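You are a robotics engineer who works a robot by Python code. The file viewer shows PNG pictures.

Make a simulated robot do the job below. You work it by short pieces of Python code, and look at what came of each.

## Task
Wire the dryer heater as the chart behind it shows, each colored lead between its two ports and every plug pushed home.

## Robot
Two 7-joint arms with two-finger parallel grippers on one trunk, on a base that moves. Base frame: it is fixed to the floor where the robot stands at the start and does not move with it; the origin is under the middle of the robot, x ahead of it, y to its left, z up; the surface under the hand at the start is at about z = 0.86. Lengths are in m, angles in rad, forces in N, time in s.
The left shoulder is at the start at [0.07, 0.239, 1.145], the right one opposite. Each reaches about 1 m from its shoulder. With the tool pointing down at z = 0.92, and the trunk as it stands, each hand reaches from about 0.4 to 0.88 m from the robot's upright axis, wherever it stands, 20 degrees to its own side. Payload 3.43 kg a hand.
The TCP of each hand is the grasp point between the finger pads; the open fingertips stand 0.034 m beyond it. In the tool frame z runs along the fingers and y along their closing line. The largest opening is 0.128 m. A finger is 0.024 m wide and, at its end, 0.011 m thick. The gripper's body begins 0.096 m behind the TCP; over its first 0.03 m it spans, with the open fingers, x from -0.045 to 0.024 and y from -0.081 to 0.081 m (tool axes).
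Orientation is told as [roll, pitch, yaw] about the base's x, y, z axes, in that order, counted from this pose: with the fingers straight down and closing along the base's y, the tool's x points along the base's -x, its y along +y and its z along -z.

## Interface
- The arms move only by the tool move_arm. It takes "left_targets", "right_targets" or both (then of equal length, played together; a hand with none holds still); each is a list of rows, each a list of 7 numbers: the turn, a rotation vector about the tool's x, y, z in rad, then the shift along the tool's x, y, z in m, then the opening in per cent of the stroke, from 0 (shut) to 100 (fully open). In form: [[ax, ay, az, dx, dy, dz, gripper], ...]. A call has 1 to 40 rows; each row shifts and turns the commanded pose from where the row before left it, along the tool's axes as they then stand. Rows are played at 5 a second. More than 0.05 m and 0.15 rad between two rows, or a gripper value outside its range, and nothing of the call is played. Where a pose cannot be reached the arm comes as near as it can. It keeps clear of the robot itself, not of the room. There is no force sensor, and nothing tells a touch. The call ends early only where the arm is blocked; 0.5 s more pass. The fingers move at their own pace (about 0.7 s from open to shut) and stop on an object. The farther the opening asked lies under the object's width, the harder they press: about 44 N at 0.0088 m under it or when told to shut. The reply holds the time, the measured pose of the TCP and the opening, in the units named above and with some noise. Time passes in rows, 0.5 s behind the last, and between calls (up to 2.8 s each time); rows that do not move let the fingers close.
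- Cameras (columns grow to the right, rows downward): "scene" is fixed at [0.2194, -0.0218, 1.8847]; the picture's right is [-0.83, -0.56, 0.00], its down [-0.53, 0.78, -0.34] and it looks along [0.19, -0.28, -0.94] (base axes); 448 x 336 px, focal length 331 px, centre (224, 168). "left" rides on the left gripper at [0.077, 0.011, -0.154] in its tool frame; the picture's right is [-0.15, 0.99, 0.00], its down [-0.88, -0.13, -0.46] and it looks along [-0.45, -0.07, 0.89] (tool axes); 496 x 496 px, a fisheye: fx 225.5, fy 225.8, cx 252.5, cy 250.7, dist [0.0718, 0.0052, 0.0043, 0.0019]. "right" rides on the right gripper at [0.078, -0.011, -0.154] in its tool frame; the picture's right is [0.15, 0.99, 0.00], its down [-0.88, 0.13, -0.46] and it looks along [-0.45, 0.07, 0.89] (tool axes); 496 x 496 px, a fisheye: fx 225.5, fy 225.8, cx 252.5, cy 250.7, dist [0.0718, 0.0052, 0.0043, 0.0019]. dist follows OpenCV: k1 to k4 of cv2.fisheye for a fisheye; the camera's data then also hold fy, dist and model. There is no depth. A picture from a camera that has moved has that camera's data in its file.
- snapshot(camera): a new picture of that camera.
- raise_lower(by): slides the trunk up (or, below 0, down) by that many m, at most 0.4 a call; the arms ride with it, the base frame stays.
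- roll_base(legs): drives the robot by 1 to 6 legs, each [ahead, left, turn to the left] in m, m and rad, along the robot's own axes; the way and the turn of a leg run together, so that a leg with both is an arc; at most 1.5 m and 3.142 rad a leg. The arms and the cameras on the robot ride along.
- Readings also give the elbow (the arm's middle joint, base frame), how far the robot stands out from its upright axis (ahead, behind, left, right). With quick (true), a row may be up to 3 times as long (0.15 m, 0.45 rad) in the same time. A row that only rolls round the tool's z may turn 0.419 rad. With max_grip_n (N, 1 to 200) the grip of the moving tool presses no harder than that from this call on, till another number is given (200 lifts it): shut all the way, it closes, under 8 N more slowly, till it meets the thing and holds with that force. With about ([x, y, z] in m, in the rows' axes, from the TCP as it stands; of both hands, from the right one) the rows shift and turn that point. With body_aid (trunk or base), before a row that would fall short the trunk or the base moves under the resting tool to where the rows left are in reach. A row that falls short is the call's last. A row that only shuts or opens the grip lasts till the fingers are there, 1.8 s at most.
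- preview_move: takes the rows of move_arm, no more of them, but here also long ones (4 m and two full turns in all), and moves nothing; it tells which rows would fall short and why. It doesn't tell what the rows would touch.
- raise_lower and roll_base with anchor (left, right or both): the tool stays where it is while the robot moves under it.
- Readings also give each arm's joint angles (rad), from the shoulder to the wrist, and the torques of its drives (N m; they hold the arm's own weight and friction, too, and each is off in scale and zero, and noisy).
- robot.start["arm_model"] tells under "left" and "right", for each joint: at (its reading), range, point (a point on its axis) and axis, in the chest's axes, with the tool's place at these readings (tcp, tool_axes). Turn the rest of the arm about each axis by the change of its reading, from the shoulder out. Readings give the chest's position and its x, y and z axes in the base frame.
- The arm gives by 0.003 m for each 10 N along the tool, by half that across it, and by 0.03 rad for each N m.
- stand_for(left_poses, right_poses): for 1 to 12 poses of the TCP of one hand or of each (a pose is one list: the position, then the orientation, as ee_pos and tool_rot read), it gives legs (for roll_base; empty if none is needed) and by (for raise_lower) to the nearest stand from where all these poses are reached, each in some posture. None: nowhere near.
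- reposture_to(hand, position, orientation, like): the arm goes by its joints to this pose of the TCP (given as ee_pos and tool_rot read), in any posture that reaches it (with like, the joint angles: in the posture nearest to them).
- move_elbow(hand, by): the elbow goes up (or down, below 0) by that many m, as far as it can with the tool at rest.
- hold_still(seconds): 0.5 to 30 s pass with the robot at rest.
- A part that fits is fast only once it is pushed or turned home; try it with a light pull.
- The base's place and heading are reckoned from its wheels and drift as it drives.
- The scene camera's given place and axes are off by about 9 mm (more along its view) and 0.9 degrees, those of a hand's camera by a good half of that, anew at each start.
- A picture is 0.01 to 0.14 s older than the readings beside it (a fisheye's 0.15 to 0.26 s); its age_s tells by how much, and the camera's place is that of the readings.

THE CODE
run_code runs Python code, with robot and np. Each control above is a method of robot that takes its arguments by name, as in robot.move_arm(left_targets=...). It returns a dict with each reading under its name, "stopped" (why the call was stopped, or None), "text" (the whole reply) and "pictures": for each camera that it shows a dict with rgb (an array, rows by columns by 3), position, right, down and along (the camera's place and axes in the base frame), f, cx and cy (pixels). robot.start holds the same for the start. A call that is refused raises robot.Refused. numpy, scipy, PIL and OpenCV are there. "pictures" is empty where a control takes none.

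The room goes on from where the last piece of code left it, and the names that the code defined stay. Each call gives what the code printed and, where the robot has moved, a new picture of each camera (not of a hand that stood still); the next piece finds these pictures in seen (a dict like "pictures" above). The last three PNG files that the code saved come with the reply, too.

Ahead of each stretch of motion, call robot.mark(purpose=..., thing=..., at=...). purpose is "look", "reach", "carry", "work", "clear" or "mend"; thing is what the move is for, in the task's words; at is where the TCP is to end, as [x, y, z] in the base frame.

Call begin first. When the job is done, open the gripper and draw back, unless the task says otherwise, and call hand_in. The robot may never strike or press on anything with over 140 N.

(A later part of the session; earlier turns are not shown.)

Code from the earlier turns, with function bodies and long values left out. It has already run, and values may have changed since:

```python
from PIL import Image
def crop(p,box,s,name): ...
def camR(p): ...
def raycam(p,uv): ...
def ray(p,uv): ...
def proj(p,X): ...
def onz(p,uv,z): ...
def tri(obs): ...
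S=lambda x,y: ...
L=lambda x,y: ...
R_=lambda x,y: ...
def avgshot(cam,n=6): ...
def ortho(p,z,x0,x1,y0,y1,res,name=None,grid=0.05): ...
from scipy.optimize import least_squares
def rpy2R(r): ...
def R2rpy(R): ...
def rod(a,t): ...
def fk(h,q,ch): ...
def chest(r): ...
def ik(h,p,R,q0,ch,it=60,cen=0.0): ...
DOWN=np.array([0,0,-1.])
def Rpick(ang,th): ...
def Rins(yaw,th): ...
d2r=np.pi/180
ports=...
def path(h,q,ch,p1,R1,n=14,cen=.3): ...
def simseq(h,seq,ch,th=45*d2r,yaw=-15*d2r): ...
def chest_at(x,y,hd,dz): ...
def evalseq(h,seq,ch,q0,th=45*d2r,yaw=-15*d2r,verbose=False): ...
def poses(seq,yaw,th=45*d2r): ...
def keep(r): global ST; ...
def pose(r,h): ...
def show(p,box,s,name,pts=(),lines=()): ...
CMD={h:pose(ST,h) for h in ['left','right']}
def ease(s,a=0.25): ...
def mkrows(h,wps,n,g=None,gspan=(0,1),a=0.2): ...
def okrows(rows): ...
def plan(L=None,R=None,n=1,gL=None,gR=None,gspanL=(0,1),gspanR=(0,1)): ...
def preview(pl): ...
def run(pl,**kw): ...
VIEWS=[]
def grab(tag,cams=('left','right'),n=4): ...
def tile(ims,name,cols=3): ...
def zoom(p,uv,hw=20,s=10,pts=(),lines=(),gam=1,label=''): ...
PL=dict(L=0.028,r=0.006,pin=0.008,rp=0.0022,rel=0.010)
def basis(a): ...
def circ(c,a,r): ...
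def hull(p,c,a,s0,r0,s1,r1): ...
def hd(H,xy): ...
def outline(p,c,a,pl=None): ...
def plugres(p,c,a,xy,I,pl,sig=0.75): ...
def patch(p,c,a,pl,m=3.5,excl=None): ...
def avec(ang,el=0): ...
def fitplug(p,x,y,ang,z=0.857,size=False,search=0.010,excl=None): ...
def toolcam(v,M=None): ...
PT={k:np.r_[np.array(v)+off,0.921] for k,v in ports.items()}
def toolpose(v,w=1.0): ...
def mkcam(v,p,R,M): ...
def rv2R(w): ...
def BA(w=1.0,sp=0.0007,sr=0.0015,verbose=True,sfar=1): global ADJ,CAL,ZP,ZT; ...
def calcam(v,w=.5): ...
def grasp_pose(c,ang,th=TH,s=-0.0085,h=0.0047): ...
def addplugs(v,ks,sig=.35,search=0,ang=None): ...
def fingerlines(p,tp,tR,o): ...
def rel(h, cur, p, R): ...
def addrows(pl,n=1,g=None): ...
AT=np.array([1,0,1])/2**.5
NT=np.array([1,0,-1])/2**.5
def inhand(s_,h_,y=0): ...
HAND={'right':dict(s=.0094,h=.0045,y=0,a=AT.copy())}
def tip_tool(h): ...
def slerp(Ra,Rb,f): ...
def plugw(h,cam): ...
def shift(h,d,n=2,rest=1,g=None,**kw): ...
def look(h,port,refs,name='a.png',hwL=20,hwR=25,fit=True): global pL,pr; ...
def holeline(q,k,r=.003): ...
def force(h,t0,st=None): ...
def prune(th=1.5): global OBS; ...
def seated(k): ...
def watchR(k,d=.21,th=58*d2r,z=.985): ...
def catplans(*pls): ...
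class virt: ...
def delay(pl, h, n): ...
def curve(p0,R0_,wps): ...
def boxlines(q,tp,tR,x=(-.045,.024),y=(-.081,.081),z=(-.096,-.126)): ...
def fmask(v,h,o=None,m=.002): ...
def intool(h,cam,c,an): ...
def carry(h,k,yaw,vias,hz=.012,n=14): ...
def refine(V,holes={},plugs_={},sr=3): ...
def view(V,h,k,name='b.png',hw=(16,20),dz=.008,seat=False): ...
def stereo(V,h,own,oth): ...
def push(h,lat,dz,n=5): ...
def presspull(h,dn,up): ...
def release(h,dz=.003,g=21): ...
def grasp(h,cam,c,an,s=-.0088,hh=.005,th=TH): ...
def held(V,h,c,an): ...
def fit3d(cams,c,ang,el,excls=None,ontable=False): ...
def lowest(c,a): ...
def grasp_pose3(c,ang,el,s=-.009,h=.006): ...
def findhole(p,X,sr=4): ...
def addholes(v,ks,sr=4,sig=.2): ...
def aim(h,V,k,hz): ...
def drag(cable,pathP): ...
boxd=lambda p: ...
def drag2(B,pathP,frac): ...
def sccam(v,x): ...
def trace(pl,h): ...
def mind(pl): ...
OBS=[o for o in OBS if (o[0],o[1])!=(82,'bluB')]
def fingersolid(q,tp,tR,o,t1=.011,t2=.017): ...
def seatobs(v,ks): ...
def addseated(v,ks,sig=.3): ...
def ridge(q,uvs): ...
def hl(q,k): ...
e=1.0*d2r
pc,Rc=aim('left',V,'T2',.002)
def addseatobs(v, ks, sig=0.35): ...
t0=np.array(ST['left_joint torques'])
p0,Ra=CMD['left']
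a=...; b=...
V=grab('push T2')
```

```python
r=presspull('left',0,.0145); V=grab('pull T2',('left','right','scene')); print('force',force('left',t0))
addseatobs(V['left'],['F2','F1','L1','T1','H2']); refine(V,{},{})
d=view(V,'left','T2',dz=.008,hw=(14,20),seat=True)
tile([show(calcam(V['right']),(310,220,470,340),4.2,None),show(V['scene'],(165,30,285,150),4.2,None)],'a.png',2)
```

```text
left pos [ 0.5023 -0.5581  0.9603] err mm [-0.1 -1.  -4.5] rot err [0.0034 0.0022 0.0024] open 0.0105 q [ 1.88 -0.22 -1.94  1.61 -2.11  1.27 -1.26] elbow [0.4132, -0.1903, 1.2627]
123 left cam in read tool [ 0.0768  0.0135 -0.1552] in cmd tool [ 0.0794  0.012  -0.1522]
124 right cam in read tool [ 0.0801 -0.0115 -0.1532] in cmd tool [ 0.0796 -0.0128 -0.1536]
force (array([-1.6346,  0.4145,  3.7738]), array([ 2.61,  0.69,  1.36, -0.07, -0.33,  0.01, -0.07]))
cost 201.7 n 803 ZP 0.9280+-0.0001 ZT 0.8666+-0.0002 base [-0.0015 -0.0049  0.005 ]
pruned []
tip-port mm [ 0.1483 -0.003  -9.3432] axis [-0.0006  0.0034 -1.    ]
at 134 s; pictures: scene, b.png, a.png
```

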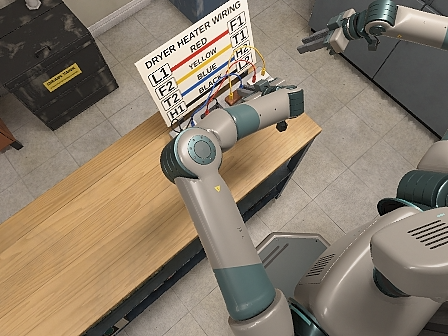

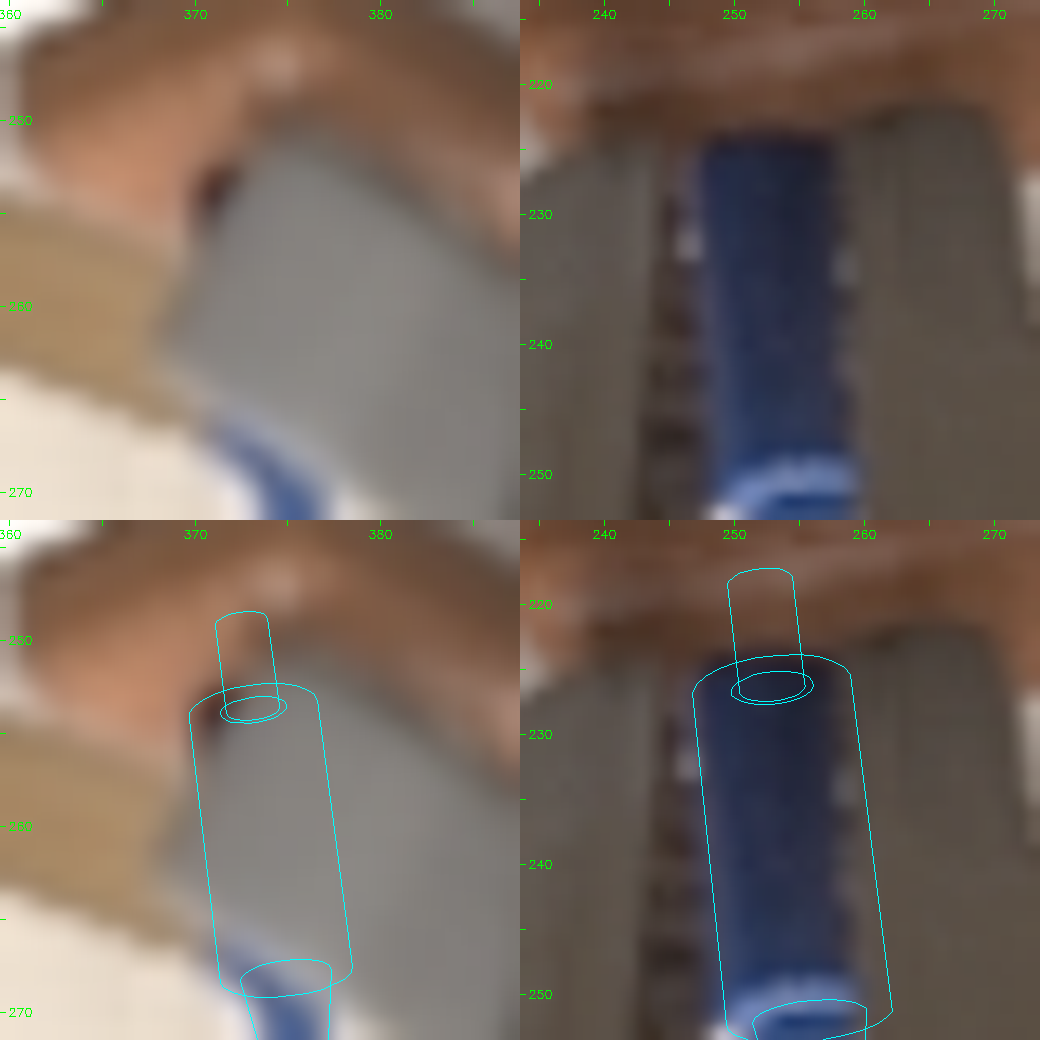

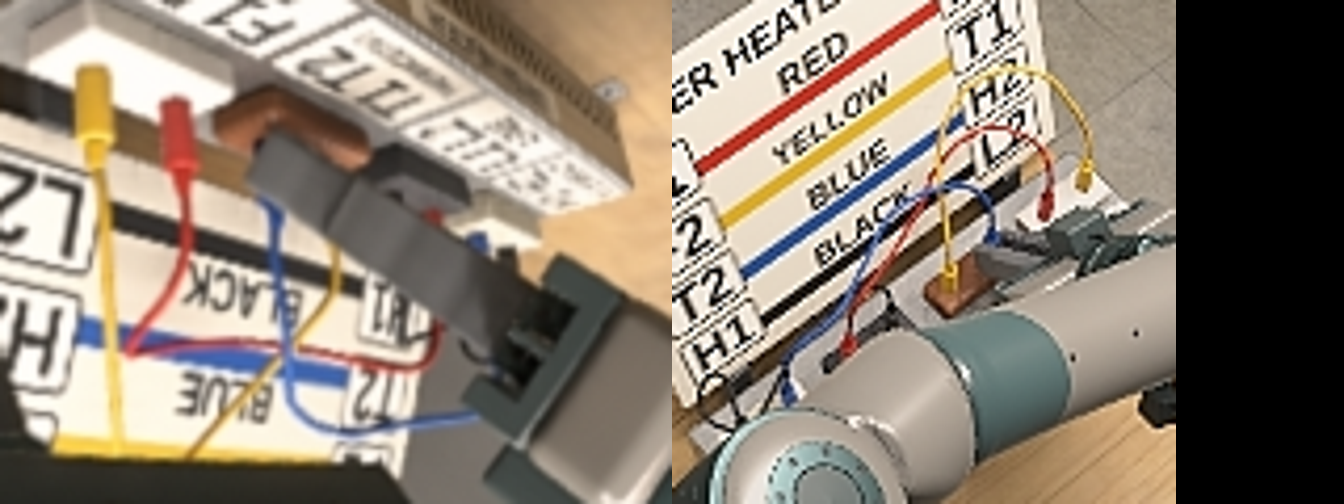

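```python
with virt() as vv:
    a=vv.add(release('left',.0035,g=19)); p0,Ra=CMD['left']; p1,Rb=CMD['right']
    pe=np.array([.425,-.47,1.03])
    b=vv.add(plan(L=[(p0-.055*Ra[:,2],Ra),(pe,Ra)],R=[(p1-.03*Rb[:,2],Rb)],n=9,gL=100,gR=100,gspanL=(.55,1),gspanR=(0,.6)))
pl=addrows(catplans(a,b),2); r=preview(pl)
if 'every row' in r['text']:
    robot.mark(purpose='clear',thing='blue lead: let go at T2 and draw both hands back',at=[float(v) for v in pe])
    r=run(pl); V=grab('final',('left','right','scene'),n=6)
    addseatobs(V['left'],['F2','F1','L1','T1','H2']); refine(V,{},{})
    addseated(V['left'],list(ports)); addseated(V['right'],list(ports))
    pL=calcam(V['left'])
    tile([zoom(pL,proj(pL,seated(k)),18,9.5,gam=.75,lines=outline(pL,seated(k),DOWN)[:1],label=k) for k in ports],'b.png',4)
    tile([zoom(pL,proj(pL,seated(k)),18,9.5,gam=.75,label=k) for k in ports],'c.png',4)
    im=Image.fromarray(pL['rgb']).crop((60,90,460,330)).rotate(180).resize((1400,840),Image.BICUBIC); im.save('a.png')
```

```text
13 rows: every row is in reach
left pos [ 0.4247 -0.4689  1.0299] err mm [-0.3  1.1 -0.1] rot err [-0.0005  0.0016 -0.0002] open 0.1274 q [ 2.04 -0.08 -1.82  2.02 -2.02  1.43 -1.08] elbow [0.4105, -0.1306, 1.3313]
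right pos [ 0.3999 -0.7933  1.0327] err mm [-0.9 -1.3 -0.3] rot err [ 0.0023  0.0004 -0.0028] open 0.1282 q [ 2.2   1.49 -2.03  2.05 -1.63  1.02 -2.86] elbow [-0.0752, -0.8867, 1.1702]
126 left cam in read tool [ 0.0786  0.011  -0.1528] in cmd tool [ 0.0789  0.012  -0.1533]
127 right cam in read tool [ 0.0777 -0.0104 -0.1548] in cmd tool [ 0.0787 -0.0113 -0.1552]
cost 205.3 n 813 ZP 0.9280+-0.0001 ZT 0.8665+-0.0002 base [-0.0015 -0.0049  0.005 ]
pruned []
126 H1 side 0.34 up 0.75
126 H2 side 0.22 up 0.55
126 L1 side -0.42 up 0.60
126 L2 side -0.01 up -0.53
126 T1 side -0.07 up -0.25
126 T2 side -0.41 up 0.36
126 F1 side -0.01 up 0.02
126 F2 side 0.08 up 1.18
127 H1 side -3.00 up -0.25
127 H2 side -2.15 up 0.06
127 L1 side -0.54 up 1.45
127 L2 side 0.23 up -0.92
127 T1 side -0.14 up 1.07
127 T2 side -0.73 up 0.47
127 F1 side 0.40 up 0.22
127 F2 side -0.69 up 0.14
at 137 s; pictures: scene, right, left, b.png, c.png, a.png
```

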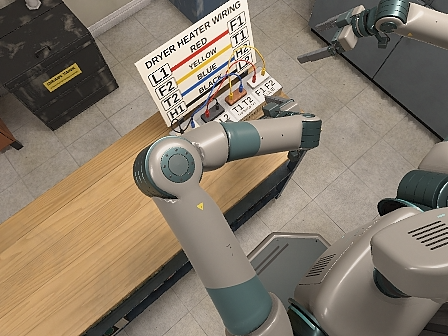

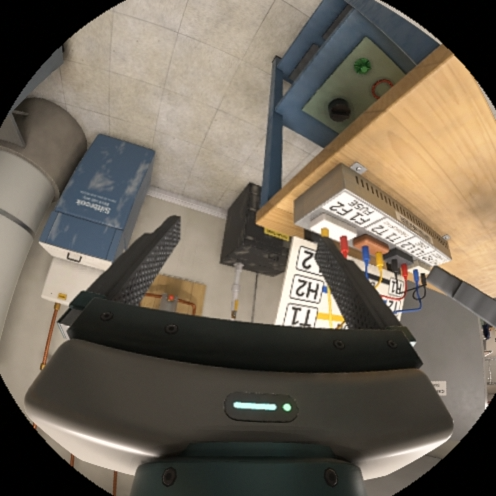

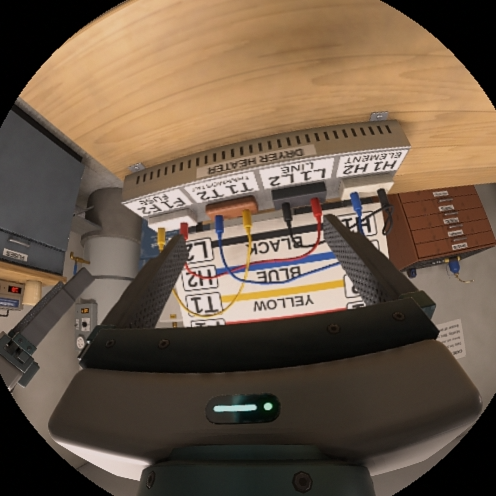

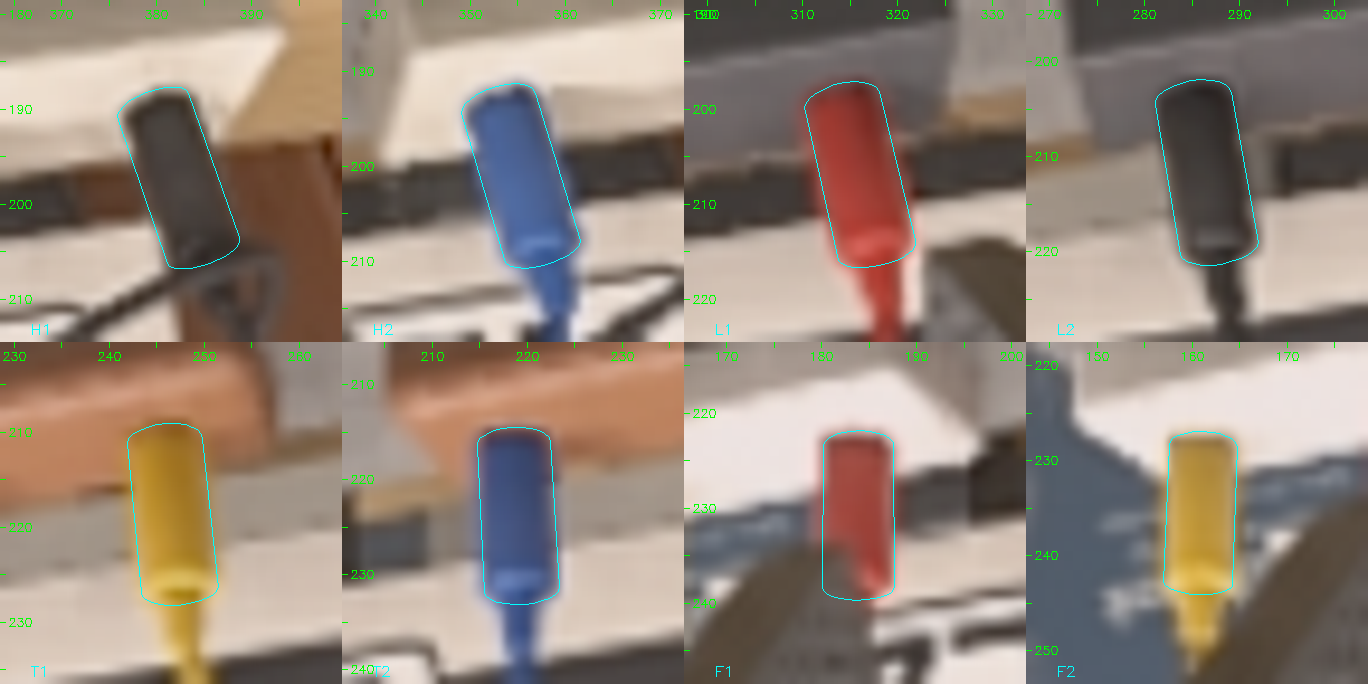

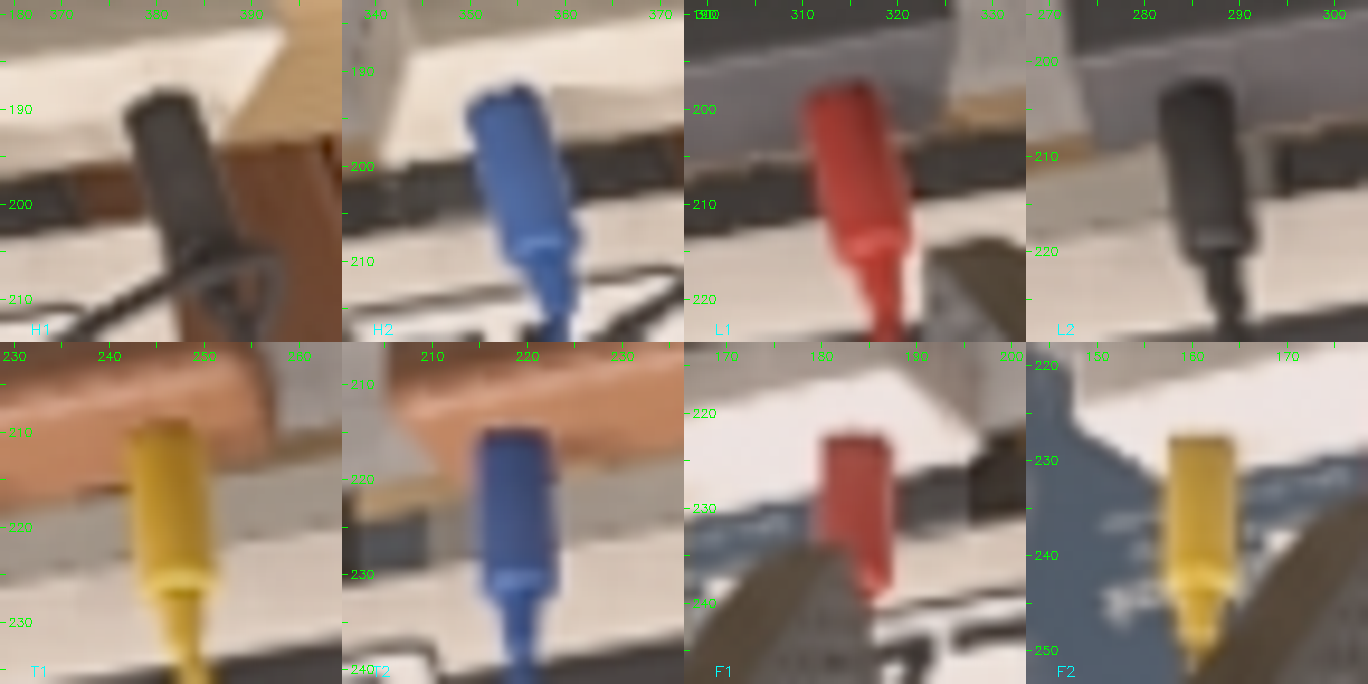

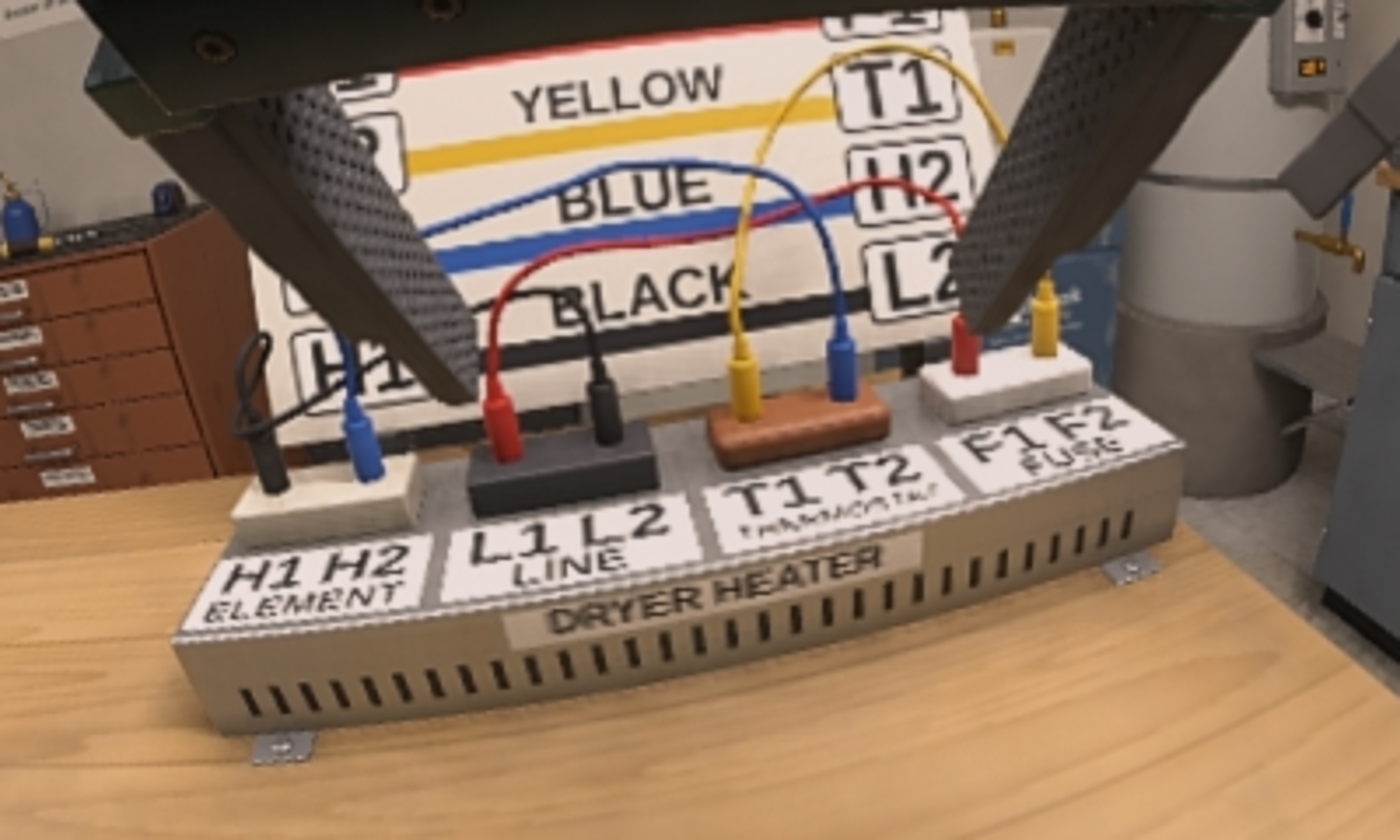

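```python
ims=[]
for i,ks in ((123,['F2','F1','T1']),(117,['F2','F1','T1']),(106,['H1','L1','L2'])):
    q=calcam(VIEWS[i])
    for k in ks:
        top=proj(q,circ(PT[k]+[0,0,PL['L']],DOWN,PL['r'])); bot=proj(q,circ(PT[k],DOWN,PL['r']))
        ims.append(zoom(q,proj(q,seated(k)),20,10,gam=.75,lines=[np.r_[top,top[:1]],np.r_[bot,bot[:1]]],label=f'{i} {k}'))
tile(ims,'a.png',3)
```

```text
at 137 s; pictures: a.png
```

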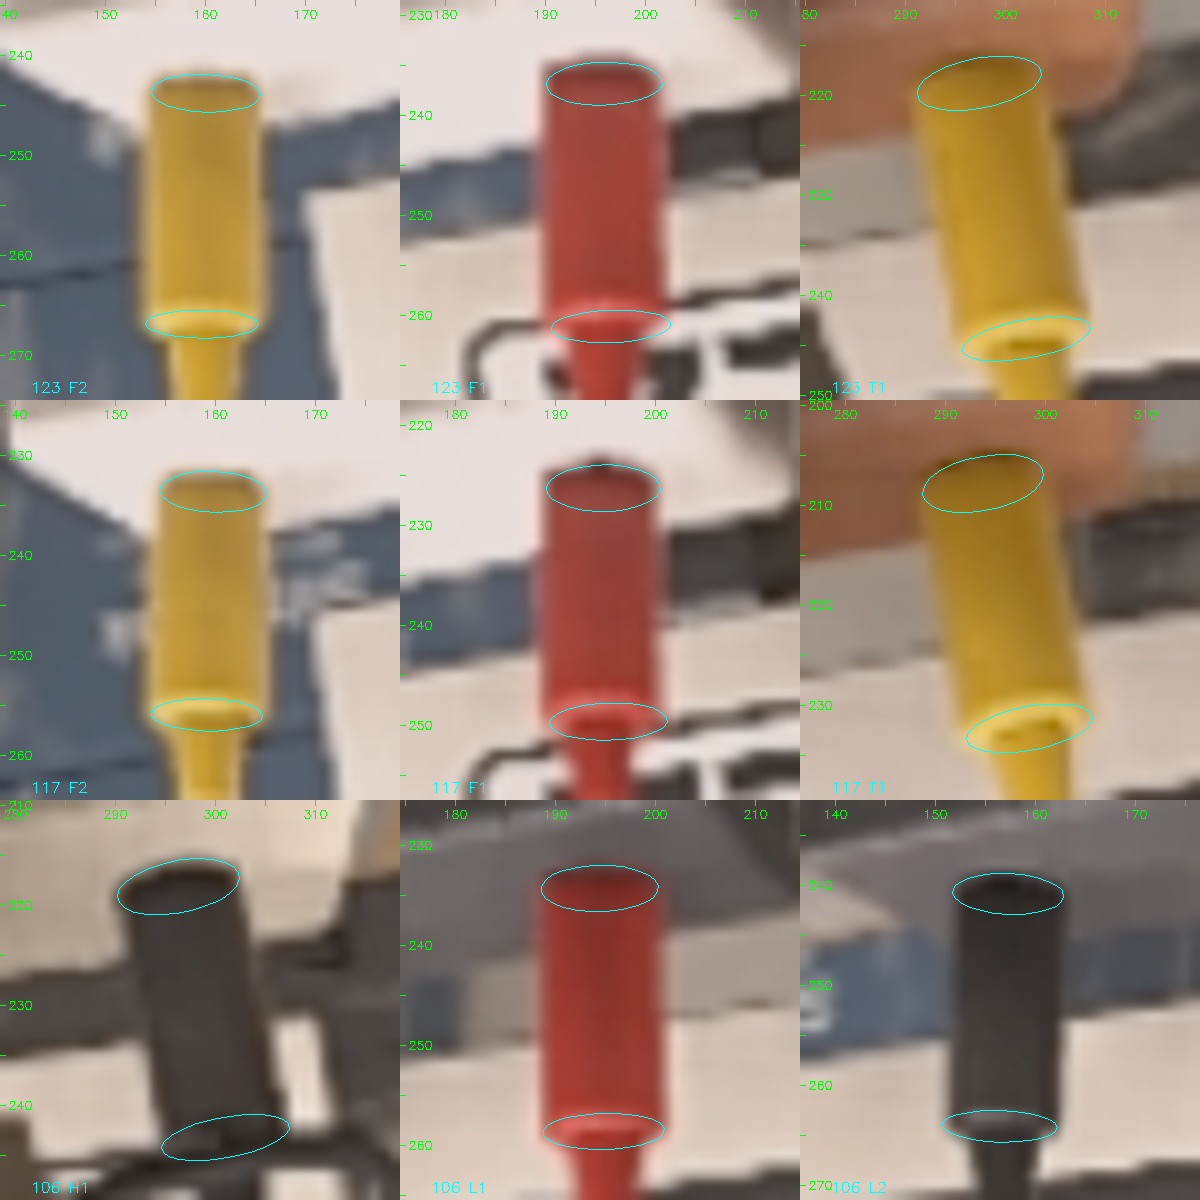

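Request:
hand_in()

```text
Handed in.
```

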